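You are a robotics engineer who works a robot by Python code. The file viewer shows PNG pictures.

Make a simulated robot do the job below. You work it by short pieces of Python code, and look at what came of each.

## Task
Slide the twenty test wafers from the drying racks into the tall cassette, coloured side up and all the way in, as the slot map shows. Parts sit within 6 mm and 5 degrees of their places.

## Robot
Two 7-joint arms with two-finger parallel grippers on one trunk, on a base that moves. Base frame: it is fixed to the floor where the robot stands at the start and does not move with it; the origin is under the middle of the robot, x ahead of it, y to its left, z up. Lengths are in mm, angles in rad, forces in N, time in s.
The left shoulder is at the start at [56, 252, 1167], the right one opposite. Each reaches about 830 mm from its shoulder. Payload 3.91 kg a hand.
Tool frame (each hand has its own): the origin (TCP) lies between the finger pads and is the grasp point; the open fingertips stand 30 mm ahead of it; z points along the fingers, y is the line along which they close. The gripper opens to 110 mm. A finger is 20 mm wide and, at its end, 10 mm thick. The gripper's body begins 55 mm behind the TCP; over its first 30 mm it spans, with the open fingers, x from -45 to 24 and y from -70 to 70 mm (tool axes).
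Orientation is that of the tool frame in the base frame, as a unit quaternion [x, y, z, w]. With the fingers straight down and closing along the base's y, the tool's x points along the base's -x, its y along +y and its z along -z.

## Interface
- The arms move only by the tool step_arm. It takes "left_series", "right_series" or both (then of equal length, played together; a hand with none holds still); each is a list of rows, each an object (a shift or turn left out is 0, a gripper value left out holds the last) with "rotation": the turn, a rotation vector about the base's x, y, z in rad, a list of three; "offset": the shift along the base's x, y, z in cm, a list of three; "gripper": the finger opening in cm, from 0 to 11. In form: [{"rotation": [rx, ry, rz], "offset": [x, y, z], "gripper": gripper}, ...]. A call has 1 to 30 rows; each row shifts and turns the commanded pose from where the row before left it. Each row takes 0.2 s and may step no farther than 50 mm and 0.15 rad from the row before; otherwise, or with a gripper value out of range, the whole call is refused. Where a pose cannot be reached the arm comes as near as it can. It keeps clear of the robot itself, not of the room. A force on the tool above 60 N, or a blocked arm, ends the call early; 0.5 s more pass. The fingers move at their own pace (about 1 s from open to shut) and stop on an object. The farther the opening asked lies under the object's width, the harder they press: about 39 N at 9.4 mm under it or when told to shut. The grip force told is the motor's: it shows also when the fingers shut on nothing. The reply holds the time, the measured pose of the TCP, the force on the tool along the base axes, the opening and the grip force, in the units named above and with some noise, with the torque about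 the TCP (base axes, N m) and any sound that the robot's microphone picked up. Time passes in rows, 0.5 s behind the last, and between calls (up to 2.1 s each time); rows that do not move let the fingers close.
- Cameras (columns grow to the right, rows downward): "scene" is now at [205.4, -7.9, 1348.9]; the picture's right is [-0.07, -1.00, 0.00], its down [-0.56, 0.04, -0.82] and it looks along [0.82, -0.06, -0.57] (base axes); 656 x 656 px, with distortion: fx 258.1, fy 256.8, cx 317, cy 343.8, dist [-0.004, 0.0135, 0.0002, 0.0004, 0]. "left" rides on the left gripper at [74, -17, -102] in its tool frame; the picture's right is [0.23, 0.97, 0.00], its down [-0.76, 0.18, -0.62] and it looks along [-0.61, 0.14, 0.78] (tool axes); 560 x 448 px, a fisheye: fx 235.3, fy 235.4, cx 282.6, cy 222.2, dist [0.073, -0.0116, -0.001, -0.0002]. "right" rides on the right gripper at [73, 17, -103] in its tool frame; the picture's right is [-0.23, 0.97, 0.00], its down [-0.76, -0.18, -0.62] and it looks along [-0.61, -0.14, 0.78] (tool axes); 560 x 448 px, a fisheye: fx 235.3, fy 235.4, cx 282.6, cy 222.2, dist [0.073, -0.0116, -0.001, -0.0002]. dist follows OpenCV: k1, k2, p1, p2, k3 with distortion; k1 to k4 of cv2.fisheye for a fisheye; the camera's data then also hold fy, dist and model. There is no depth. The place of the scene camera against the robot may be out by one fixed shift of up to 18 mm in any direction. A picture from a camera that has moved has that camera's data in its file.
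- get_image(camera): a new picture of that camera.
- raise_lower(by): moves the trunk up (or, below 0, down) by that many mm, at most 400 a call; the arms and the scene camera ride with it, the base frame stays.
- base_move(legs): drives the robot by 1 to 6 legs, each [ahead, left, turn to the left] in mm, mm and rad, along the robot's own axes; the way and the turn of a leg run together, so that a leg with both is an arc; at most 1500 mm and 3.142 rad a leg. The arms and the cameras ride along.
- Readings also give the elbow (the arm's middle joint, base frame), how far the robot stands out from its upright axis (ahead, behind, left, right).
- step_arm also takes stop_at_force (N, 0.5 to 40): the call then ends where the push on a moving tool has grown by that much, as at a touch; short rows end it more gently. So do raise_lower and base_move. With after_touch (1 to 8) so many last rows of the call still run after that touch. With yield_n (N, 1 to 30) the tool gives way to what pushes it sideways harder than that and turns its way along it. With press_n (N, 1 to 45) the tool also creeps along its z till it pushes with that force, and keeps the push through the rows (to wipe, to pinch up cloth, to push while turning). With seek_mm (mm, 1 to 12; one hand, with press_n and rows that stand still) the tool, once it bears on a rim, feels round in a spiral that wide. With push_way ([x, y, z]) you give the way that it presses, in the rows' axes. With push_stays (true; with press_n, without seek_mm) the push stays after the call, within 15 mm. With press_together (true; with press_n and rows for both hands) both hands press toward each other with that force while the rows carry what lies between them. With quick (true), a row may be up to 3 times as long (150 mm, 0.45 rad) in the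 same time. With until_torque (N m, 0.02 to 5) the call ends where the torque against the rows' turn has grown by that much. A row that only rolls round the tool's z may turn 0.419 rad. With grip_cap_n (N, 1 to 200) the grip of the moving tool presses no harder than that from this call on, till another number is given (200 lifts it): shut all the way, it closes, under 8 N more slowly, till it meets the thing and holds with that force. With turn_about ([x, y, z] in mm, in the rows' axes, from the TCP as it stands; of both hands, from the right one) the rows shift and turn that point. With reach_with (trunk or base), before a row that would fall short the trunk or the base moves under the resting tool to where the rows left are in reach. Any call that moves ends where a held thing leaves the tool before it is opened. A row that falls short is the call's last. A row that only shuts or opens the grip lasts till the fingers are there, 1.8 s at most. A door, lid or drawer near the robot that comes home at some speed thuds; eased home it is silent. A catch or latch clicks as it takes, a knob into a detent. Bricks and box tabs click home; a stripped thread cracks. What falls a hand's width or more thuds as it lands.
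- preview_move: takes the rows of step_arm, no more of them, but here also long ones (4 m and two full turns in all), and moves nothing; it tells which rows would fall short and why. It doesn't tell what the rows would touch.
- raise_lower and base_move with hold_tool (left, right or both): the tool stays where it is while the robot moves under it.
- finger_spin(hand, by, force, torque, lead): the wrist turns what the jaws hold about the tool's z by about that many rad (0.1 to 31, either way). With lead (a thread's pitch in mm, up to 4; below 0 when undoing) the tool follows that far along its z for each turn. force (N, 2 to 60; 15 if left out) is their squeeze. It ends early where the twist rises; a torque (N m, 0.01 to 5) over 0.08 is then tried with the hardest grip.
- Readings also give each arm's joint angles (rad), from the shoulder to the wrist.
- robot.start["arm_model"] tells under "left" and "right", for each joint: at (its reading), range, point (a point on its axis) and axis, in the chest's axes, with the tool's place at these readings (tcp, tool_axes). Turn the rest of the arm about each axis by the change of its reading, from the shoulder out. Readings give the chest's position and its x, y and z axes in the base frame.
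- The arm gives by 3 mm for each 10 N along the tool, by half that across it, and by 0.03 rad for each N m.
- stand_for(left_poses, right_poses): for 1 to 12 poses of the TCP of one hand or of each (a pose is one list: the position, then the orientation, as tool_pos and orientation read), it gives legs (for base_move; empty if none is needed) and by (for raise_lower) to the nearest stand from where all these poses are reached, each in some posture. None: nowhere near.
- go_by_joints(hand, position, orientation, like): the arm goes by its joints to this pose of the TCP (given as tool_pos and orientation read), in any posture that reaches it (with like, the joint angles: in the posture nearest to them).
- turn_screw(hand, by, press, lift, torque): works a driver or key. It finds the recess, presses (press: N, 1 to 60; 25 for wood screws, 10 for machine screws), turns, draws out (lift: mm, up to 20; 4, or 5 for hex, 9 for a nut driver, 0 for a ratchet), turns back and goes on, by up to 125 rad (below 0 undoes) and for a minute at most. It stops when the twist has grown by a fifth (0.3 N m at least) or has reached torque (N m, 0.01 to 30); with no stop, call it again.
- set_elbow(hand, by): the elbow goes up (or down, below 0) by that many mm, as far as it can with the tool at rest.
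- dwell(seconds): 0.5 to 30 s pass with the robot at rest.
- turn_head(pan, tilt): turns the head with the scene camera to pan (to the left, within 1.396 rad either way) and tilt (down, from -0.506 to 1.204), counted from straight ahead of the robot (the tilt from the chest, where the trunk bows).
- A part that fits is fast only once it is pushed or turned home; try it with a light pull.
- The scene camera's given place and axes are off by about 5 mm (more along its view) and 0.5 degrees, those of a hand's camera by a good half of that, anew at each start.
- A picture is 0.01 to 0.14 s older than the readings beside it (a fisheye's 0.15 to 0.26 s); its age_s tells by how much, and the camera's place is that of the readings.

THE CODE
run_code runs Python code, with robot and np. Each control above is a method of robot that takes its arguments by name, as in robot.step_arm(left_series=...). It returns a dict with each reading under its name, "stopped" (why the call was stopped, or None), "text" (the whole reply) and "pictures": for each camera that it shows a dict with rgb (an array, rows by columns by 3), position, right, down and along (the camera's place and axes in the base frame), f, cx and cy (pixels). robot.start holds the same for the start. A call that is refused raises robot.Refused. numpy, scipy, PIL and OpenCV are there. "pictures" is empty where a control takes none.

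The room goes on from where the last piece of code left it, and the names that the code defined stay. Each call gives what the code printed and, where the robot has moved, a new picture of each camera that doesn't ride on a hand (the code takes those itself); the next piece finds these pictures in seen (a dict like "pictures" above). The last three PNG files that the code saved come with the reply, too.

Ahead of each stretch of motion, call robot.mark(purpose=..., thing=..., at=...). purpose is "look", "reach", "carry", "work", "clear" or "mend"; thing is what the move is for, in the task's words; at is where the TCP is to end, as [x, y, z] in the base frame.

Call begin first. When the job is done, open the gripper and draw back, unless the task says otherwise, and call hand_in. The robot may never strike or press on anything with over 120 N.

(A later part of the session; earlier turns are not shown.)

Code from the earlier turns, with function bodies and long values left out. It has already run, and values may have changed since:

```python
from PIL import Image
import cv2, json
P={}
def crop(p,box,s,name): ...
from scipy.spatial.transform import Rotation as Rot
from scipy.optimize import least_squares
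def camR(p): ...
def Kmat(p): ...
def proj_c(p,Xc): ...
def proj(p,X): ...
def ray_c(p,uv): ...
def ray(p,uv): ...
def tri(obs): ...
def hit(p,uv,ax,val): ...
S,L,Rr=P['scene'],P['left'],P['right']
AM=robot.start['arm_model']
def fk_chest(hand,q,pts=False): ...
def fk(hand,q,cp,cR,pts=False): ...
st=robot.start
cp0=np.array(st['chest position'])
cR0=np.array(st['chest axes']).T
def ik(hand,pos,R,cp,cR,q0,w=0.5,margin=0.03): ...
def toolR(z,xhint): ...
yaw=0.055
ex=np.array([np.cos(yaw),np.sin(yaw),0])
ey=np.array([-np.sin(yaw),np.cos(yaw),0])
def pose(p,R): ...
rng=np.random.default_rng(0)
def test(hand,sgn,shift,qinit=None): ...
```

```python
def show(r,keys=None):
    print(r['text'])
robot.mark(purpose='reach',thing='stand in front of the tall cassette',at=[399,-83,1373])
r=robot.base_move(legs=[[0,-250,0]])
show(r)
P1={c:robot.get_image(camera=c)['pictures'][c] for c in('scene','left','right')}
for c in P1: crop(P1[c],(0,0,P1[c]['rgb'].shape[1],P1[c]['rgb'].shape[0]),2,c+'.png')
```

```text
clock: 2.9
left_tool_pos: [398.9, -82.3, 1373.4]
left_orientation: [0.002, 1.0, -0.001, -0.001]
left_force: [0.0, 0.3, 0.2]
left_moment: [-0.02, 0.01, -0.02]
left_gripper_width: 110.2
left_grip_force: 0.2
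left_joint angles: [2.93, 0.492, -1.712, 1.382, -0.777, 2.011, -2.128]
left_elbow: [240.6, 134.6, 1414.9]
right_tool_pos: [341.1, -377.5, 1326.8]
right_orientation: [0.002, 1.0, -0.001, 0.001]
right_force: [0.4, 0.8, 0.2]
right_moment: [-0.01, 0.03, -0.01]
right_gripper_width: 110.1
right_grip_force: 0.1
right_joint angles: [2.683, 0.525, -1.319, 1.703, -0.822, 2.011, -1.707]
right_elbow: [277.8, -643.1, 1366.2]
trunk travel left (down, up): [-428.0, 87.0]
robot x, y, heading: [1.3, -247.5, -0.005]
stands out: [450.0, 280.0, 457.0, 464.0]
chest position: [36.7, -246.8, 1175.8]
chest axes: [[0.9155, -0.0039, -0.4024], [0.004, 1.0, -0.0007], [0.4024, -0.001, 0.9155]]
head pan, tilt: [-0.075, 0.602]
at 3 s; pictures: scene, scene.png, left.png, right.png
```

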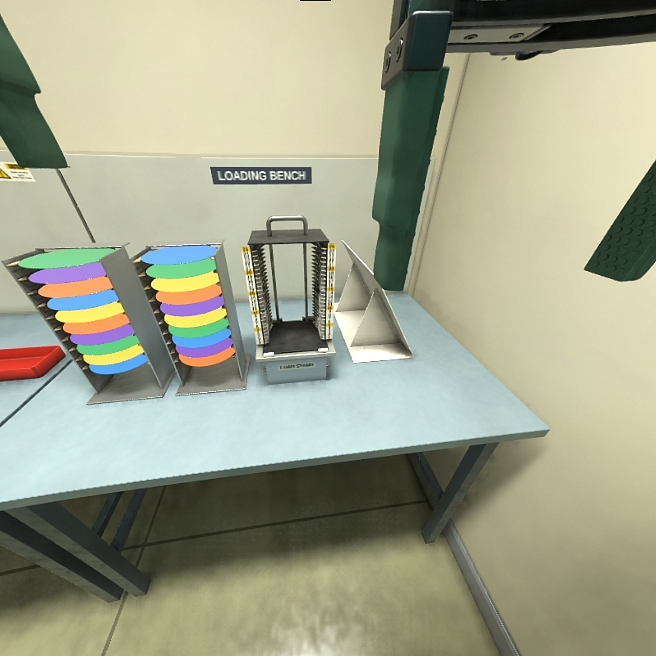

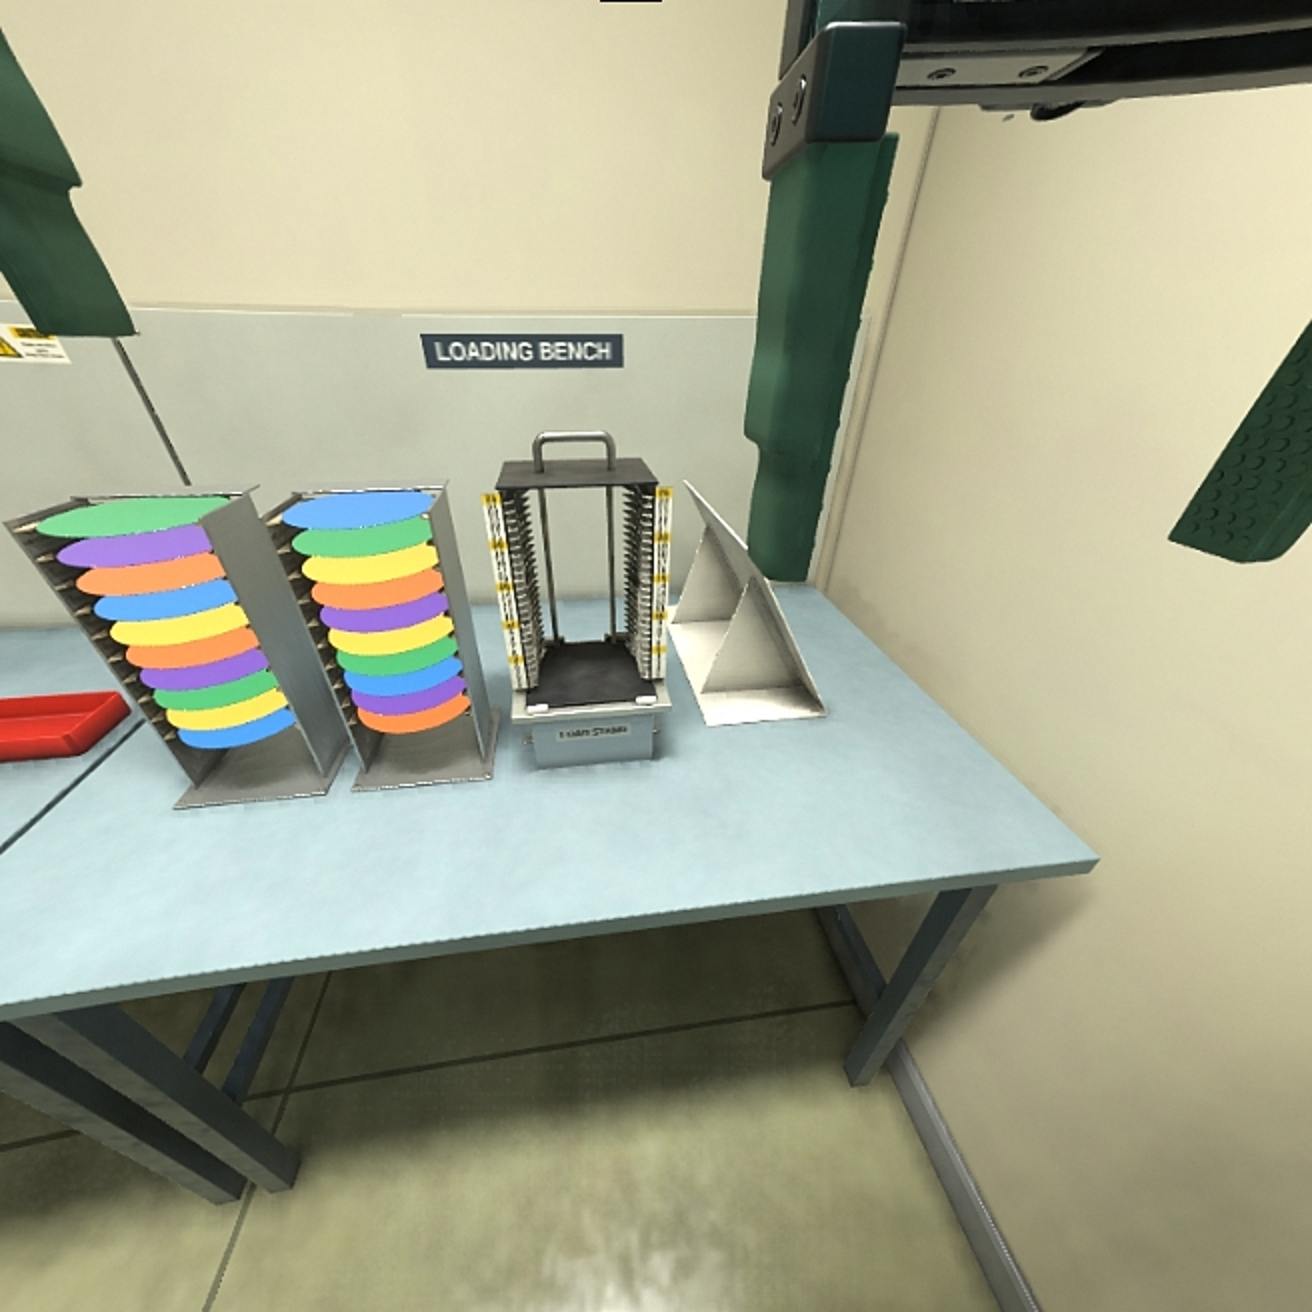

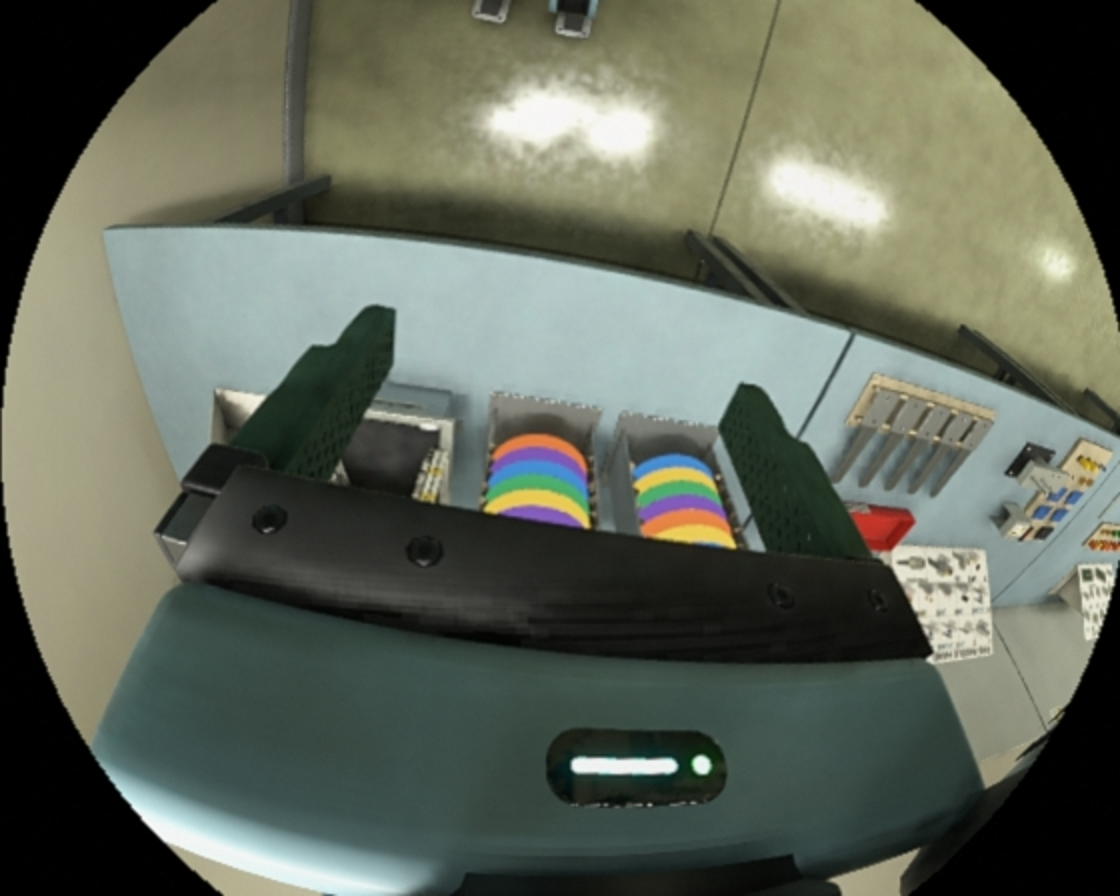

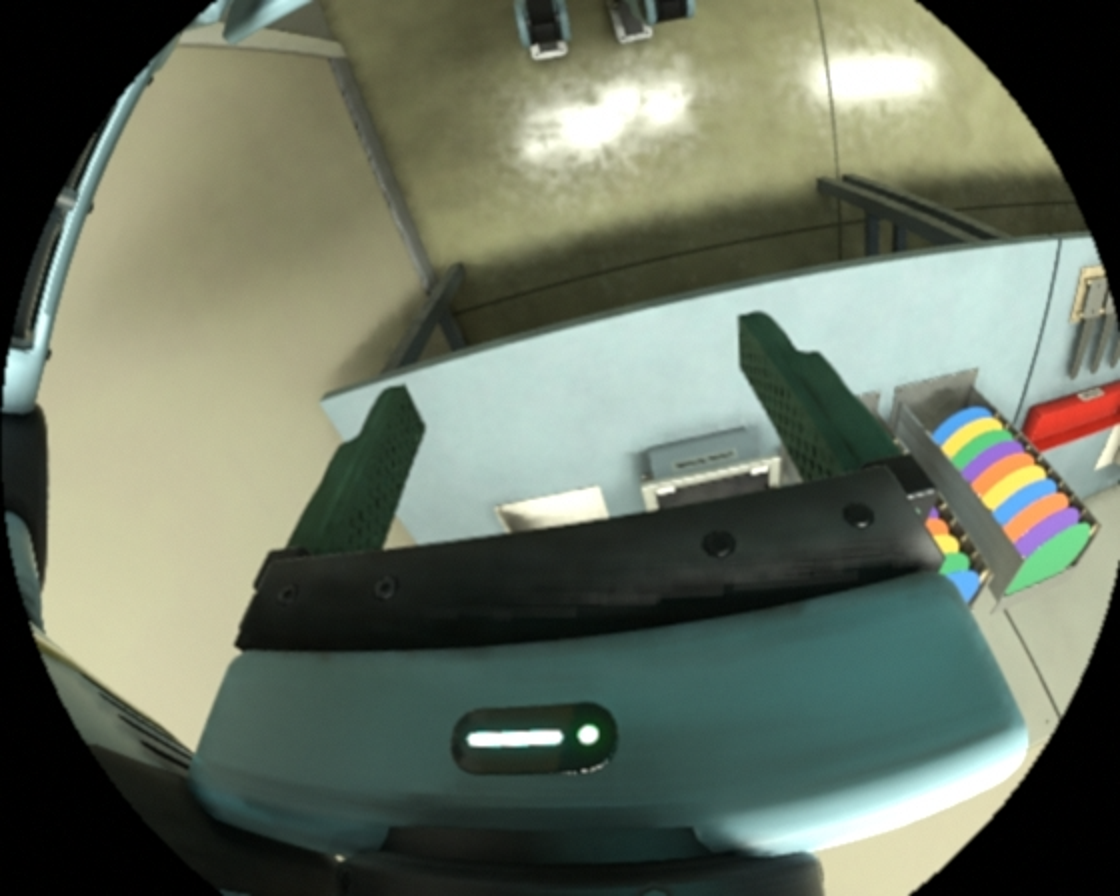

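```python
S1=P1['scene']
print(S1['position'],S1['along'])
print('panel bottom front',tri([(S,(490.5,352.5)),(S1,(413,357))]))
print('panel top front',tri([(S,(475,275.5)),(S1,(374,274))]))
print('base front left',tri([(S,(433,358)),(S1,(353,362))]))
print('table R corner',tri([(S,(655,425)),(S1,(550,429.5))]))
print('rackB FL',tri([(S,(272.5,388.5)),(S1,(176,396))]))
print('rackB FR',tri([(S,(338,382.5)),(S1,(246,389))]))
print('lab25 L',tri([(S,(367,246.5)),(S1,(245.5,249))]))
print('lab25 R',tri([(S,(447.5,243.5)),(S1,(332,247))]))
print('lab5 L',tri([(S,(359.5,325)),(S1,(258,330))]))
print('lab5 R',tri([(S,(426,320.5)),(S1,(329.5,325.5))]))
print('panel top rear',hit(S1,[(342,240)],2,1090))
print('wall',hit(S1,[(447,525),(517,655)],2,0), hit(S1,[(408,292),(550,429.5)],2,850))
crop(S1,(230,205,420,395),7,'a.png')
```

```text
[ 205.  -255.8 1348.9] [ 0.822 -0.065 -0.566]
panel bottom front (array([ 819.437, -604.099,  861.708]), [array([0.1, 0.6]), array([-0.1, -0.6])])
panel top front (array([ 790.256, -437.759, 1134.748]), [array([ 0.4, -2. ]), array([-0.1,  2.1])])
base front left (array([ 810.599, -413.696,  858.929]), [array([0. , 0.2]), array([-0. , -0.2])])
table R corner (array([ 557.369, -842.675,  827.603]), [array([0.3, 0.5]), array([-0.2, -0.5])])
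rackB FL (array([712.112,  73.398, 856.467]), [array([0.1, 1.1]), array([ 0. , -1.1])])
rackB FR (array([ 723.654, -104.933,  855.948]), [array([0.1, 0.8]), array([-0. , -0.9])])
lab25 L (array([ 755.562, -153.753, 1211.956]), [array([-0. ,  0.1]), array([-0. , -0.1])])
lab25 R (array([ 763.99 , -331.543, 1211.572]), [array([-0.1,  0.6]), array([-0. , -0.6])])
lab5 L (array([ 751.764, -155.065, 1022.381]), [array([0. , 0.6]), array([-0. , -0.6])])
lab5 R (array([ 764.462, -331.65 , 1020.186]), [array([0. , 0.7]), array([-0. , -0.8])])
panel top rear [[1363.429 -455.281 1090.   ]]
wall [[ 659.946 -884.636    0.   ]
 [ 299.725 -923.632    0.   ]] [[1337.856 -786.771  850.   ]
 [ 540.932 -816.8    850.   ]]
at 3 s; pictures: a.png
```

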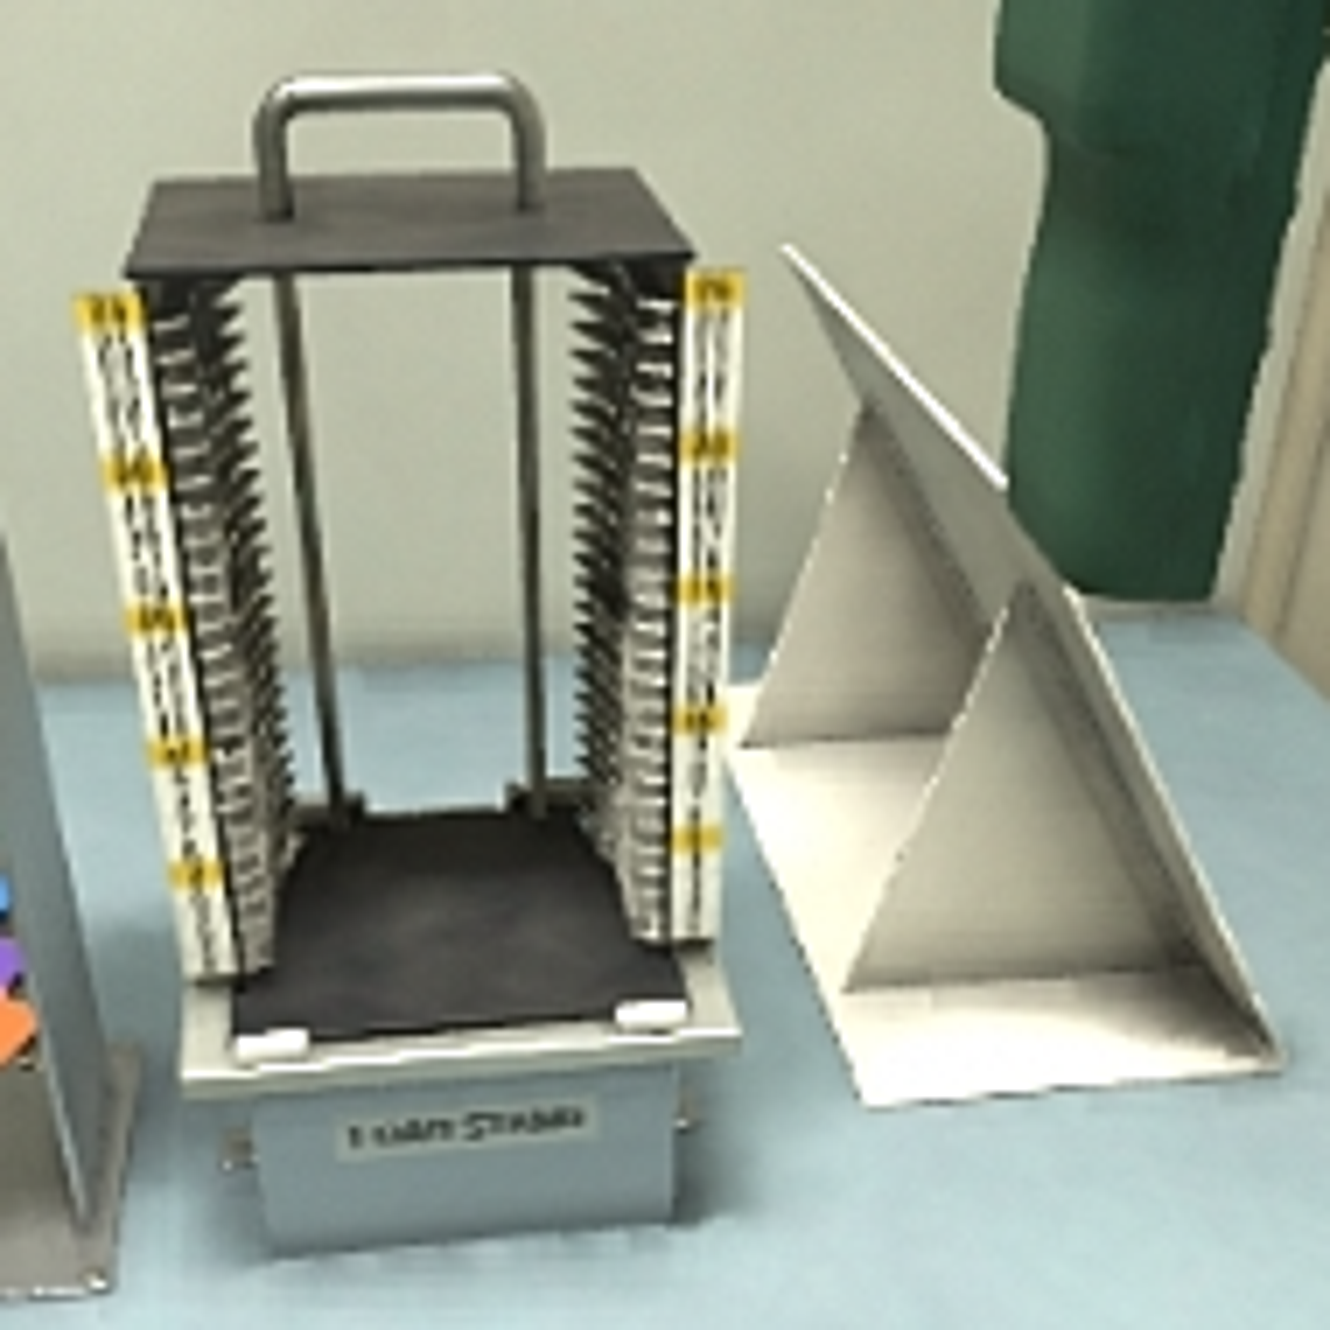

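```python
cp1=np.array(r['chest position']);cR1=np.array(r['chest axes']).T
qR=np.array(r['right_joint angles']);qL=np.array(r['left_joint angles'])
def tool_of(r,h): return np.array(r[h+'_tool_pos']),Rot.from_quat(r[h+'_orientation']).as_matrix()
CAM={'left':dict(t=np.array([74,-17,-102.]),R=np.array([[0.23,0.97,0],[-0.76,0.18,-0.62],[-0.61,0.14,0.78]]).T),
     'right':dict(t=np.array([73,17,-103.]),R=np.array([[-0.23,0.97,0],[-0.76,-0.18,-0.62],[-0.61,-0.14,0.78]]).T)}
def vcam(h,p,R):
    c=dict(P[h]);M=R@CAM[h]['R'];c.update(position=p+R@CAM[h]['t'],right=M[:,0],down=M[:,1],along=M[:,2]);return c
mask=np.zeros((448,560),np.uint8)
cv2.circle(mask,(282,222),272,255,-1)
cv2.fillPoly(mask,[np.array([(0,448),(0,330),(125,272),(445,228),(560,300),(560,448)]),np.array([(143,277),(168,222),(198,191),(214,214),(193,276)]),np.array([(369,155),(410,175),(450,232),(405,242),(369,183)])],0)
mask[:3]=0
dist=cv2.distanceTransform(mask,cv2.DIST_L2,5)-cv2.distanceTransform(255-mask,cv2.DIST_L2,5)
from scipy.ndimage import map_coordinates
B0=np.array([820,-604,860.]);T0=np.array([812,-440,1130.]);
g=np.array([B0+(T0-B0)*b+ex*420*a for a in np.linspace(0,1,7) for b in np.linspace(0,1,5)])
def cost(q):
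    p,R,o=fk('right',q,cp1,cR1,True);c=vcam('right',p,R);uv=proj(c,g)
    d=map_coordinates(dist,[uv[:,1],uv[:,0]],order=1,mode='nearest')-np.maximum(0,-uv[:,1])
    U=uv.reshape(7,5,2);hgt=np.linalg.norm(U[:,0]-U[:,-1],axis=1);wid=np.linalg.norm(U[0]-U[-1],axis=1)
    area=cv2.contourArea(U[[0,0,-1,-1],[0,-1,-1,0]].astype(np.float32))
    pen=np.sum(np.maximum(0,8-d)**2)*0.2
    pts=np.array([o[3],o[4],o[5],o[6],c['position'],p+R@[0,75,-70],p+R@[0,-75,-70],p+R@[0,65,30],p+R@[0,-65,30]])
    pen+=np.sum(np.maximum(0,-760-pts[:,1])**2)*0.05+np.sum(np.maximum(0,1000-pts[:,2])**2)*0.05+np.sum(np.maximum(0,pts[:,0]-770)**2)*0.05
    pen+=max(0,0.5-q[3])**2*5000
    return -np.sqrt(area)+pen+6*np.linalg.norm(Rot.from_matrix(R@tool_of(r,'right')[1].T).as_rotvec())+0.3*np.sum((q-qR)**2),p,R,o,hgt,wid
from scipy.optimize import minimize
lo,hi=np.array(AM['right']['range']).T
res=[]
for k in range(14):
    R0=toolR([0.72,0.41,-0.55],rng.normal(size=3))
    q0,e=ik('right',np.array([720,-620,1150.]),R0,cp1,cR1,qR)
    o=minimize(lambda q:cost(q)[0],q0,method='SLSQP',bounds=list(zip(lo+0.15,hi-0.15)),options=dict(maxiter=150))
    res.append((o.fun,o.x))
res.sort(key=lambda a:a[0])
for f,q in res[:6]:
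    c,p,R,o,hgt,wid=cost(q);print(round(f,1),q.round(2),p.round(),'x',R[:,0].round(2),'z',R[:,2].round(2),'el',o[3].round(),'wr',o[5].round(),hgt.round(),wid.round())
```

```text
-132.7 [ 2.27  0.88 -2.33  1.1  -2.65 -0.48 -2.85] [ 723. -653. 1057.] x [ 0.34 -0.81 -0.48] z [ 0.8   0.52 -0.29] el [ 278. -742. 1213.] wr [ 570. -751. 1113.] [241. 213. 189. 169. 152. 137. 125.] [156. 143. 139. 139. 139.]
-127.1 [ 2.22  0.94 -1.64  1.12 -1.04  0.66 -0.16] [ 725. -645. 1195.] x [ 0.5  -0.11  0.86] z [ 0.81  0.42 -0.41] el [ 269. -750. 1219.] wr [ 571. -725. 1273.] [176. 167. 157. 147. 137. 128. 120.] [145. 149. 153. 156. 161.]
-126.4 [ 2.13  0.83 -1.45  1.05 -1.4   0.79 -2.73] [ 747. -631. 1187.] x [-0.59  0.4  -0.7 ] z [ 0.8   0.32 -0.5 ] el [ 296. -726. 1208.] wr [ 594. -691. 1282.] [259. 217. 186. 161. 142. 126. 114.] [139. 134. 125. 115. 115.]
-125.8 [ 1.83  0.84 -0.92  0.94 -1.38  0.97 -2.73] [ 732. -673. 1164.] x [-0.63  0.63 -0.46] z [ 0.77  0.46 -0.43] el [ 294. -731. 1150.] wr [ 585. -761. 1247.] [246. 208. 178. 156. 137. 123. 111.] [130. 126. 119. 116. 119.]
-117.5 [ 2.35  0.93 -1.71  1.12 -1.2   0.76 -0.73] [ 716. -664. 1225.] x [0.24 0.57 0.79] z [ 0.82  0.32 -0.48] el [ 262. -749. 1243.] wr [ 561. -724. 1317.] [161. 152. 143. 134. 125. 117. 110.] [132. 139. 145. 151. 160.]
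-110.6 [ 2.15  0.98 -1.37  1.28 -1.39  0.84 -0.46] [ 695. -628. 1230.] x [0.28 0.43 0.86] z [ 0.8   0.39 -0.45] el [ 259. -760. 1209.] wr [ 543. -703. 1316.] [153. 146. 138. 130. 122. 115. 108.] [128. 133. 137. 141. 146.]
at 3 s; pictures: none, as the robot has not moved
```

```python
for i in range(4):
    p=robot.get_image(camera='left');print(p['text'][:200].replace('\n',' | '),p['pictures']['left']['position'],p['pictures']['left']['along'].round(4).tolist(),p['taken'])
def rows_from(poses,p0,R0,grips=None):
    rows=[];pp,RR=np.array(p0,float),R0
    for i,(p,R) in enumerate(poses):
        row={'offset':[float(v) for v in (p-pp)/10],'rotation':[float(v) for v in Rot.from_matrix(R@RR.T).as_rotvec()]}
        if grips is not None and grips[i] is not None: row['gripper']=float(grips[i])/10
        rows.append(row);pp,RR=p,R
    return rows
def ease(n,a=0.25):
    t=(np.arange(n)+0.5)/n;v=np.minimum(1,np.minimum(t,1-t)/a+0.15);s=np.cumsum(v);return s/s[-1]
def lin(p0,R0,p1,R1,ss):
    rv=Rot.from_matrix(R1@R0.T).as_rotvec()
    return [(p0+(p1-p0)*s,Rot.from_rotvec(rv*s).as_matrix()@R0) for s in ss]
Rw=toolR(ex,ey)
pL,RL=tool_of(r,'left');pR,RR=tool_of(r,'right')
pR1=np.array([745,-631,1187.]);RR1=toolR([0.8,0.32,-0.5],[-0.59,0.4,-0.7])
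pL1=np.array([570,-50,1205.])
ss=ease(22)
pathL=lin(pL,RL,pL1,Rw,ss);pathR=lin(pR,RR,pR1,RR1,ss)
for h,path,q in(('left',pathL,qL),('right',pathR,qR)):
    for p,R in path:
        q,e=ik(h,p,R,cp1,cR1,q,w=1.0,margin=0.0);o=fk(h,q,cp1,cR1,True)[2]
        print(h,q.round(2),round(e,1),o[3].round(),o[5].round())
rowsL=rows_from(pathL,pL,RL);rowsR=rows_from(pathR,pR,RR)
print(max(np.linalg.norm(x['rotation']) for x in rowsL),max(np.linalg.norm(x['offset']) for x in rowsR))
print(robot.preview_move(left_series=rowsL,right_series=rowsR))
```

```text
taken [ 326.4  -99.7 1475.5] [0.6085, 0.1389, -0.7813] 
taken [ 326.4  -99.7 1475.5] [0.6085, 0.1389, -0.7813] 
taken [ 326.4  -99.7 1475.5] [0.6085, 0.1389, -0.7813] 
taken [ 326.4  -99.7 1475.5] [0.6085, 0.1389, -0.7813] 
left [ 2.93  0.49 -1.71  1.39 -0.8   2.01 -2.14] 0.0 [ 240.  136. 1414.] [ 399.  -85. 1561.]
left [ 2.93  0.49 -1.72  1.41 -0.83  2.   -2.18] 0.0 [ 241.  135. 1414.] [ 397.  -89. 1557.]
left [ 2.93  0.49 -1.72  1.44 -0.89  1.99 -2.22] 0.0 [ 241.  135. 1413.] [ 395.  -95. 1550.]
left [ 2.92  0.49 -1.72  1.48 -0.96  1.97 -2.27] 0.0 [ 242.  135. 1413.] [ 392. -103. 1541.]
left [ 2.92  0.49 -1.73  1.53 -1.04  1.94 -2.33] 0.0 [ 243.  136. 1412.] [ 388. -111. 1528.]
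left [ 2.92  0.5  -1.74  1.59 -1.13  1.91 -2.38] 0.0 [ 243.  137. 1411.] [ 383. -119. 1513.]
left [ 2.91  0.5  -1.76  1.65 -1.22  1.87 -2.43] 0.0 [ 244.  139. 1409.] [ 378. -125. 1496.]
left [ 2.91  0.51 -1.77  1.72 -1.31  1.83 -2.47] 0.0 [ 244.  142. 1407.] [ 373. -130. 1478.]
left [ 2.91  0.52 -1.79  1.78 -1.4   1.79 -2.51] 0.0 [ 245.  145. 1405.] [ 369. -133. 1459.]
left [ 2.9   0.53 -1.81  1.85 -1.5   1.75 -2.53] 0.0 [ 246.  149. 1402.] [ 364. -134. 1438.]
left [ 2.89  0.55 -1.84  1.92 -1.6   1.7  -2.56] 0.0 [ 247.  153. 1399.] [ 361. -134. 1417.]
left [ 2.88  0.56 -1.87  1.98 -1.71  1.66 -2.58] 0.0 [ 248.  157. 1395.] [ 358. -132. 1394.]
left [ 2.87  0.57 -1.91  2.04 -1.83  1.62 -2.59] 0.0 [ 250.  161. 1390.] [ 356. -128. 1371.]
left [ 2.86  0.59 -1.95  2.1  -1.96  1.58 -2.61] 0.0 [ 252.  166. 1385.] [ 356. -123. 1348.]
left [ 2.85  0.6  -2.    2.15 -2.1   1.54 -2.62] 0.0 [ 255.  170. 1379.] [ 356. -116. 1324.]
left [ 2.83  0.62 -2.05  2.19 -2.24  1.51 -2.62] 0.0 [ 258.  175. 1372.] [ 358. -108. 1299.]
left [ 2.81  0.63 -2.11  2.22 -2.4   1.47 -2.63] 0.0 [ 261.  180. 1365.] [ 361.  -98. 1275.]
left [ 2.78  0.65 -2.17  2.24 -2.56  1.44 -2.64] 0.0 [ 265.  186. 1356.] [ 366.  -87. 1252.]
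left [ 2.76  0.66 -2.21  2.25 -2.69  1.41 -2.65] 0.0 [ 267.  190. 1349.] [ 370.  -77. 1234.]
left [ 2.74  0.67 -2.25  2.25 -2.79  1.38 -2.65] 0.0 [ 269.  193. 1343.] [ 375.  -70. 1220.]
left [ 2.74  0.67 -2.29  2.25 -2.86  1.36 -2.64] 0.0 [ 270.  194. 1342.] [ 378.  -64. 1210.]
left [ 2.94  0.48 -2.57  2.24 -2.86  1.28 -2.36] 0.1 [ 253.  143. 1400.] [ 380.  -60. 1205.]
right [ 2.68  0.54 -1.32  1.7  -0.84  2.   -1.72] 0.0 [ 281. -644. 1365.] [ 344. -382. 1515.]
right [ 2.66  0.56 -1.32  1.71 -0.88  2.   -1.75] 0.0 [ 281. -651. 1361.] [ 349. -390. 1511.]
right [ 2.65  0.58 -1.33  1.72 -0.93  1.98 -1.78] 0.0 [ 281. -659. 1354.] [ 357. -402. 1506.]
right [ 2.62  0.62 -1.33  1.72 -0.99  1.95 -1.82] 0.0 [ 280. -670. 1345.] [ 367. -417. 1499.]
right [ 2.6   0.66 -1.34  1.73 -1.07  1.92 -1.88] 0.0 [ 279. -682. 1334.] [ 379. -435. 1490.]
right [ 2.57  0.71 -1.34  1.72 -1.14  1.88 -1.93] 0.0 [ 277. -693. 1323.] [ 392. -454. 1480.]
right [ 2.54  0.75 -1.35  1.72 -1.21  1.83 -1.99] 0.0 [ 275. -704. 1312.] [ 405. -473. 1470.]
right [ 2.51  0.78 -1.36  1.71 -1.28  1.77 -2.04] 0.0 [ 273. -714. 1301.] [ 418. -491. 1459.]
right [ 2.47  0.82 -1.36  1.7  -1.34  1.71 -2.09] 0.0 [ 270. -722. 1291.] [ 431. -509. 1447.]
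right [ 2.44  0.85 -1.37  1.68 -1.39  1.64 -2.14] 0.0 [ 268. -729. 1280.] [ 444. -527. 1434.]
right [ 2.41  0.87 -1.37  1.65 -1.44  1.57 -2.19] 0.0 [ 267. -735. 1270.] [ 457. -545. 1421.]
right [ 2.37  0.89 -1.38  1.62 -1.48  1.5  -2.23] 0.0 [ 266. -740. 1261.] [ 471. -562. 1408.]
right [ 2.33  0.91 -1.38  1.58 -1.52  1.42 -2.28] 0.0 [ 265. -744. 1251.] [ 485. -580. 1394.]
right [ 2.3   0.92 -1.38  1.54 -1.54  1.33 -2.32] 0.0 [ 266. -746. 1243.] [ 499. -597. 1379.]
right [ 2.26  0.92 -1.37  1.48 -1.56  1.25 -2.37] 0.0 [ 268. -747. 1234.] [ 514. -613. 1364.]
right [ 2.22  0.92 -1.37  1.42 -1.58  1.17 -2.42] 0.0 [ 271. -747. 1226.] [ 528. -630. 1349.]
right [ 2.18  0.91 -1.36  1.35 -1.58  1.08 -2.48] 0.0 [ 275. -745. 1218.] [ 544. -646. 1333.]
right [ 2.14  0.89 -1.35  1.27 -1.57  1.   -2.54] 0.0 [ 281. -741. 1210.] [ 559. -661. 1317.]
right [ 2.11  0.87 -1.33  1.2  -1.55  0.94 -2.6 ] 0.0 [ 287. -736. 1204.] [ 572. -673. 1304.]
right [ 2.08  0.85 -1.32  1.13 -1.53  0.89 -2.65] 0.0 [ 292. -731. 1199.] [ 581. -682. 1294.]
right [ 2.06  0.84 -1.3   1.08 -1.51  0.86 -2.7 ] 0.0 [ 296. -728. 1195.] [ 588. -688. 1287.]
right [ 2.05  0.83 -1.29  1.06 -1.5   0.85 -2.72] 0.0 [ 299. -725. 1193.] [ 592. -692. 1282.]
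0.11432269435324632 2.7537798322770146
{'stopped': None, 'text': 'every row is in reach', 'every row is in reach': '', 'pictures': {}}
at 3 s; pictures: scene
```

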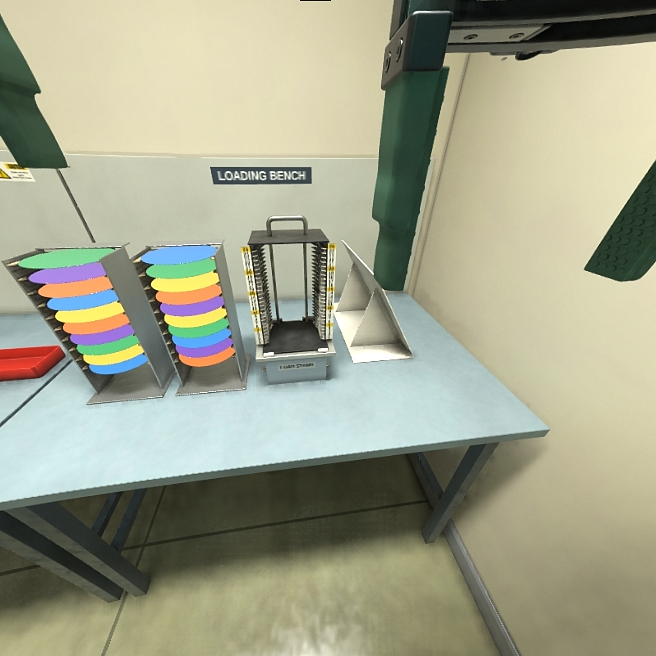

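```python
qg,e=ik('left',pL1,Rw,cp1,cR1,np.array([1.5,1.0,-1.1,2.2,-0.3,-1.2,0.0]),w=0.5)
print(qg.round(2),e,fk('left',qg,cp1,cR1,True)[2][3])
for s in np.linspace(0,1,11):
    p,R,o=fk('left',qL+(qg-qL)*s,cp1,cR1,True);print(p.round(),'z',R[:,2].round(2),'el',o[3].round(),'wr',o[5].round())
# reach over the work area from this posture
for p in [(730,-12,1197),(545,-12,1197),(545,-12,945),(730,-12,945),(715,185,945),(530,175,945),(530,175,1197),(715,185,1197),(560,-255,1210),(720,-245,1210),(720,-245,970),(560,-255,970)]:
    q,e=ik('left',np.array(p,float),Rw,cp1,cR1,qg,w=0.5);print(p,q.round(2),round(e,1),fk('left',q,cp1,cR1,True)[2][3].round())
```

```text
[ 1.71  0.8  -1.13  2.24  0.03 -1.47 -0.31] 0.0009727073854604077 [ 302.729  223.569 1112.106]
[ 399.  -82. 1374.] z [ 0.  0. -1.] el [ 240.  136. 1414.] wr [ 399.  -82. 1564.]
[ 418. -149. 1341.] z [-0.01 -0.33 -0.94] el [ 265.  145. 1388.] wr [ 421.  -86. 1521.]
[ 426. -208. 1330.] z [-0.05 -0.63 -0.78] el [ 285.  154. 1360.] wr [ 435.  -89. 1477.]
[ 432. -253. 1337.] z [-0.06 -0.85 -0.52] el [ 302.  163. 1329.] wr [ 444.  -90. 1435.]
[ 446. -276. 1355.] z [-0.01 -0.98 -0.21] el [ 315.  172. 1298.] wr [ 447.  -90. 1395.]
[ 469. -276. 1372.] z [ 0.13 -0.99  0.08] el [ 323.  181. 1265.] wr [ 445.  -88. 1357.]
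[ 502. -254. 1378.] z [ 0.33 -0.89  0.3 ] el [ 327.  189. 1233.] wr [ 439.  -85. 1321.]
[ 538. -216. 1364.] z [ 0.57 -0.72  0.4 ] el [ 327.  198. 1201.] wr [ 429.  -80. 1288.]
[ 567. -165. 1327.] z [ 0.8  -0.48  0.37] el [ 322.  207. 1169.] wr [ 415.  -74. 1257.]
[ 580. -108. 1272.] z [ 0.95 -0.21  0.22] el [ 314.  215. 1140.] wr [ 399.  -68. 1230.]
[ 570.  -50. 1205.] z [1.   0.05 0.  ] el [ 303.  224. 1112.] wr [ 380.  -60. 1205.]
(730, -12, 1197) [ 1.76  0.67 -1.15  1.62  0.03 -0.97 -0.34] 0.0 [ 330.  189. 1117.]
(545, -12, 1197) [ 1.67  0.96 -1.1   2.35  0.06 -1.42 -0.28] 0.0 [ 265.  261. 1114.]
(545, -12, 945) [ 1.25  0.91 -1.46  2.09 -0.68 -1.27  0.19] 0.0 [ 228.  249. 1018.]
(730, -12, 945) [ 1.41  0.59 -1.34  1.37 -0.61 -0.84  0.26] 0.0 [ 306.  166. 1015.]
(715, 185, 945) [ 1.3   0.91 -1.17  1.3  -0.88 -0.48  0.59] 0.0 [ 239.  250. 1033.]
(530, 175, 945) [ 1.24  1.37 -1.48  2.01 -0.87 -0.92  0.65] 0.0 [ 130.  325. 1104.]
(530, 175, 1197) [ 0.62  1.19  0.12  2.26  0.38 -0.87 -0.67] 0.0 [ 111.  315. 1054.]
(715, 185, 1197) [ 1.63  1.02 -0.97  1.55  0.28 -0.57 -0.55] 0.0 [ 245.  276. 1116.]
(560, -255, 1210) [ 1.83  0.17 -1.29  1.92 -0.12 -1.77 -0.3 ] 0.0 [ 386.   31. 1124.]
(720, -245, 1210) [ 1.87  0.1  -1.26  1.32 -0.11 -1.24 -0.27] 0.0 [ 389.    9. 1137.]
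(720, -245, 970) [ 1.53  0.06 -1.47  1.11 -0.5  -1.12  0.15] 0.0 [ 358.   -5. 1024.]
(560, -255, 970) [ 1.41  0.2  -1.56  1.74 -0.57 -1.59  0.  ] 0.0 [335.  41. 988.]
at 3 s; pictures: none, as the robot has not moved
```

```python
robot.mark(purpose='look',thing='slot map',at=[float(v) for v in pR1])
pathR=lin(pR,RR,pR1,RR1,ease(18))
r=robot.step_arm(right_series=rows_from(pathR,pR,RR))
show(r)
M1=robot.get_image(camera='right')['pictures']['right']
crop(M1,(0,0,560,448),2.3,'a.png')
```

```text
clock: 6.8
left_tool_pos: [400.2, -84.2, 1374.0]
left_orientation: [0.002, 1.0, -0.001, -0.001]
left_force: [0.2, -0.9, 0.7]
left_moment: [0.0, 0.0, 0.01]
left_gripper_width: 110.2
left_grip_force: 0.0
left_joint angles: [2.927, 0.494, -1.714, 1.386, -0.777, 2.007, -2.126]
left_elbow: [237.5, 131.7, 1416.7]
right_tool_pos: [742.4, -633.9, 1185.9]
right_orientation: [0.107, 0.862, 0.241, 0.434]
right_force: [-0.8, 0.1, -0.7]
right_moment: [-0.03, -0.04, 0.01]
right_gripper_width: 110.1
right_grip_force: 0.0
right_joint angles: [2.03, 0.831, -1.257, 1.066, -1.524, 0.867, -2.723]
right_elbow: [298.6, -729.1, 1188.2]
right joints allow a turn about the tool's z of: [5.76, -0.175]
trunk travel left (down, up): [-428.0, 87.0]
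robot x, y, heading: [1.3, -247.9, -0.005]
stands out: [776.0, 280.0, 456.0, 550.0]
chest position: [36.6, -248.9, 1175.9]
chest axes: [[0.9163, -0.0038, -0.4004], [0.0041, 1.0, -0.0001], [0.4004, -0.0016, 0.9163]]
head pan, tilt: [-0.075, 0.602]
at 7 s; pictures: scene, a.png
```

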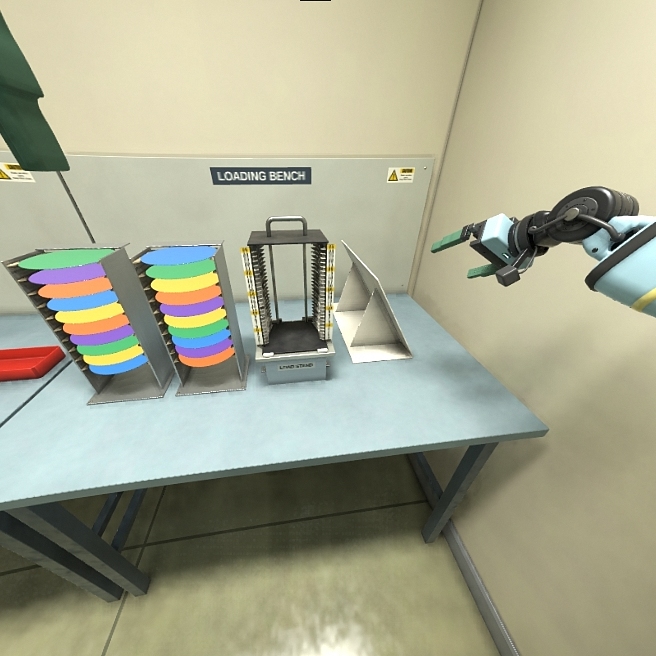

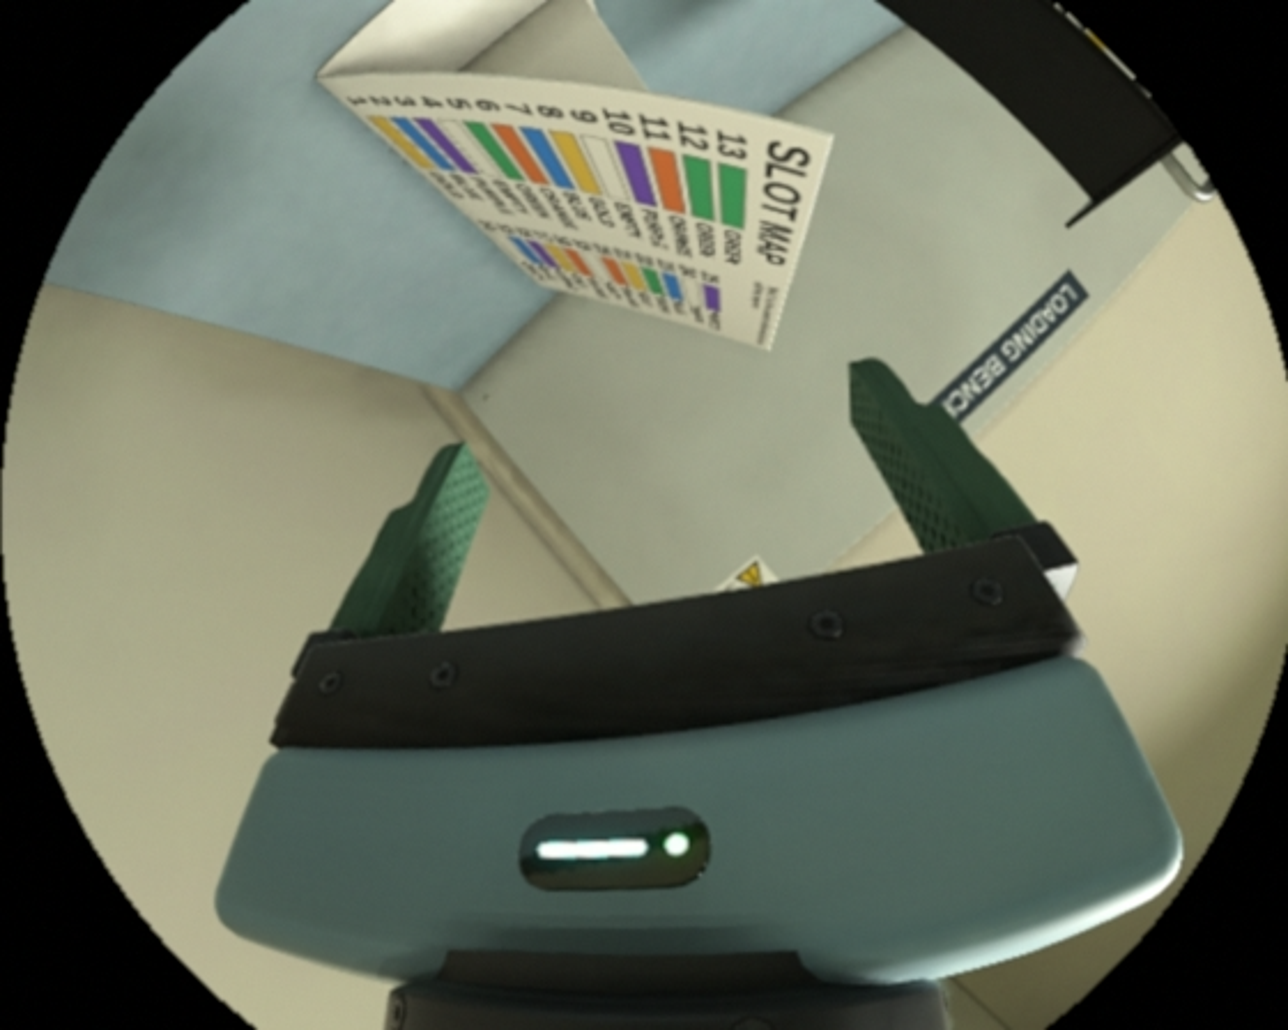

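```python
def avg(cam,n=6):
    ps=[robot.get_image(camera=cam)['pictures'][cam] for i in range(n)]
    p=dict(ps[-1]);p['frames']=[q['rgb'] for q in ps];p['f32']=np.mean([q['rgb'].astype(np.float32) for q in ps],0);p['rgb']=p['f32'].round().astype(np.uint8)
    p['position']=np.mean([q['position'] for q in ps],0)
    return p
M2=avg('right',10)
print(np.std(np.array(M2['frames']).astype(float),0).mean())
cs=np.array([(834,134),(771,351),(318,76),(536,283)])/2.3-0.28
d=ray_c(M2,cs) # TL,TR,BL,BR
A=np.stack([d[0],-d[1],-d[2],d[3]],1);_,_,Vt=np.linalg.svd(A);w=Vt[-1];w*=np.sign(w[0]);X=d*w[:,None]
W,H=1400,1000
a,b=np.meshgrid(np.linspace(-.03,1.03,W),np.linspace(-.03,1.03,H))
G=X[0]+a[...,None]*(X[1]-X[0])+b[...,None]*(X[2]-X[0])
uv=proj_c(M2,G.reshape(-1,3)).reshape(H,W,2).astype(np.float32)
im=cv2.remap(M2['f32'],uv[...,0],uv[...,1],cv2.INTER_LANCZOS4)
Image.fromarray(np.clip(im*1.15,0,255).astype(np.uint8)).save('a.png')
```

```text
3.150397434110708
at 7 s; pictures: a.png
```

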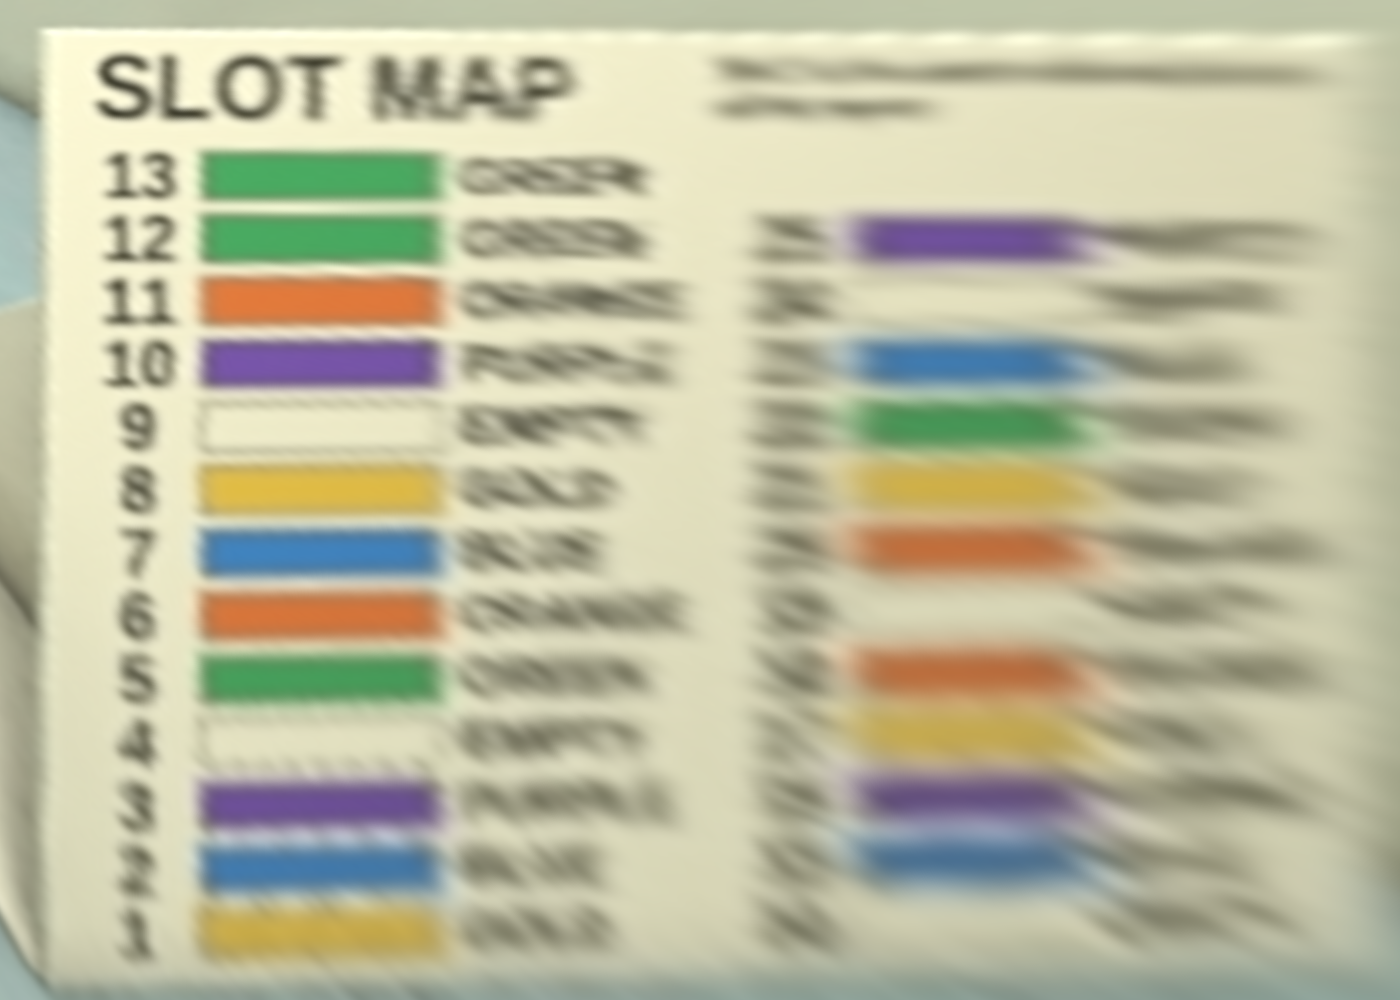

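```python
MAP={1:'gold',2:'blue',3:'purple',5:'green',6:'orange',7:'blue',8:'gold',10:'purple',11:'orange',12:'green',13:'green',15:'blue',16:'purple',17:'gold',18:'orange',20:'orange',21:'gold',22:'green',23:'blue',25:'purple'}
RACK={'A':['green','purple','orange','blue','gold','orange','purple','green','gold','blue'],'B':['blue','green','gold','orange','purple','gold','green','blue','purple','orange']}
S2=avg('scene',8);L2=avg('left',6)
print(S2['position'],S2['along'],L2['position'],L2['along'].tolist(),M2['position'])
LOG=[(r,L2)]
robot.mark(purpose='reach',thing='top blue wafer in the right drying rack',at=[float(v) for v in pL1])
r=robot.go_by_joints(hand='left',position=[float(v) for v in pL1],orientation=[float(v) for v in Rot.from_matrix(Rw).as_quat()],like=[float(v) for v in qg])
show(r)
L3=avg('left',8);S3=avg('scene',8);LOG.append((r,L3))
print(L3['position'],camR(L3))
crop(L3,(0,0,560,448),2.3,'a.png')
```

```text
[ 204.6 -257.  1350.1] [ 0.822 -0.065 -0.567] [ 326.1 -100.7 1476.6] [0.6082, 0.1387, -0.7816] [ 616.9 -624.4 1195.5]
clock: 12.4
left_tool_pos: [569.6, -49.5, 1203.9]
left_orientation: [0.488, 0.513, 0.512, 0.486]
left_force: [-0.1, -1.1, -0.4]
left_moment: [0.01, -0.01, -0.03]
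left_gripper_width: 110.2
left_grip_force: 0.0
left_joint angles: [2.035, 0.864, -1.51, 2.244, 0.103, -1.44, -0.061]
left_elbow: [296.5, 235.7, 1183.1]
right_tool_pos: [742.9, -635.0, 1185.5]
right_orientation: [0.106, 0.86, 0.242, 0.436]
right_force: [-0.1, -0.2, 0.8]
right_moment: [0.03, -0.02, 0.04]
right_gripper_width: 110.1
right_grip_force: 0.0
right_joint angles: [2.023, 0.833, -1.257, 1.068, -1.524, 0.86, -2.723]
right_elbow: [297.5, -728.0, 1189.2]
trunk travel left (down, up): [-428.0, 87.0]
robot x, y, heading: [1.3, -247.9, -0.005]
stands out: [776.0, 280.0, 551.0, 550.0]
chest position: [35.0, -249.0, 1177.8]
chest axes: [[0.9175, -0.0037, -0.3978], [0.0041, 1.0, 0.0], [0.3978, -0.0016, 0.9175]]
head pan, tilt: [-0.075, 0.602]
[ 463.3   18.2 1188.2] [[-0.009 -0.583  0.812]
 [ 0.226 -0.793 -0.566]
 [ 0.974  0.179  0.139]]
at 12 s; pictures: scene, a.png
```

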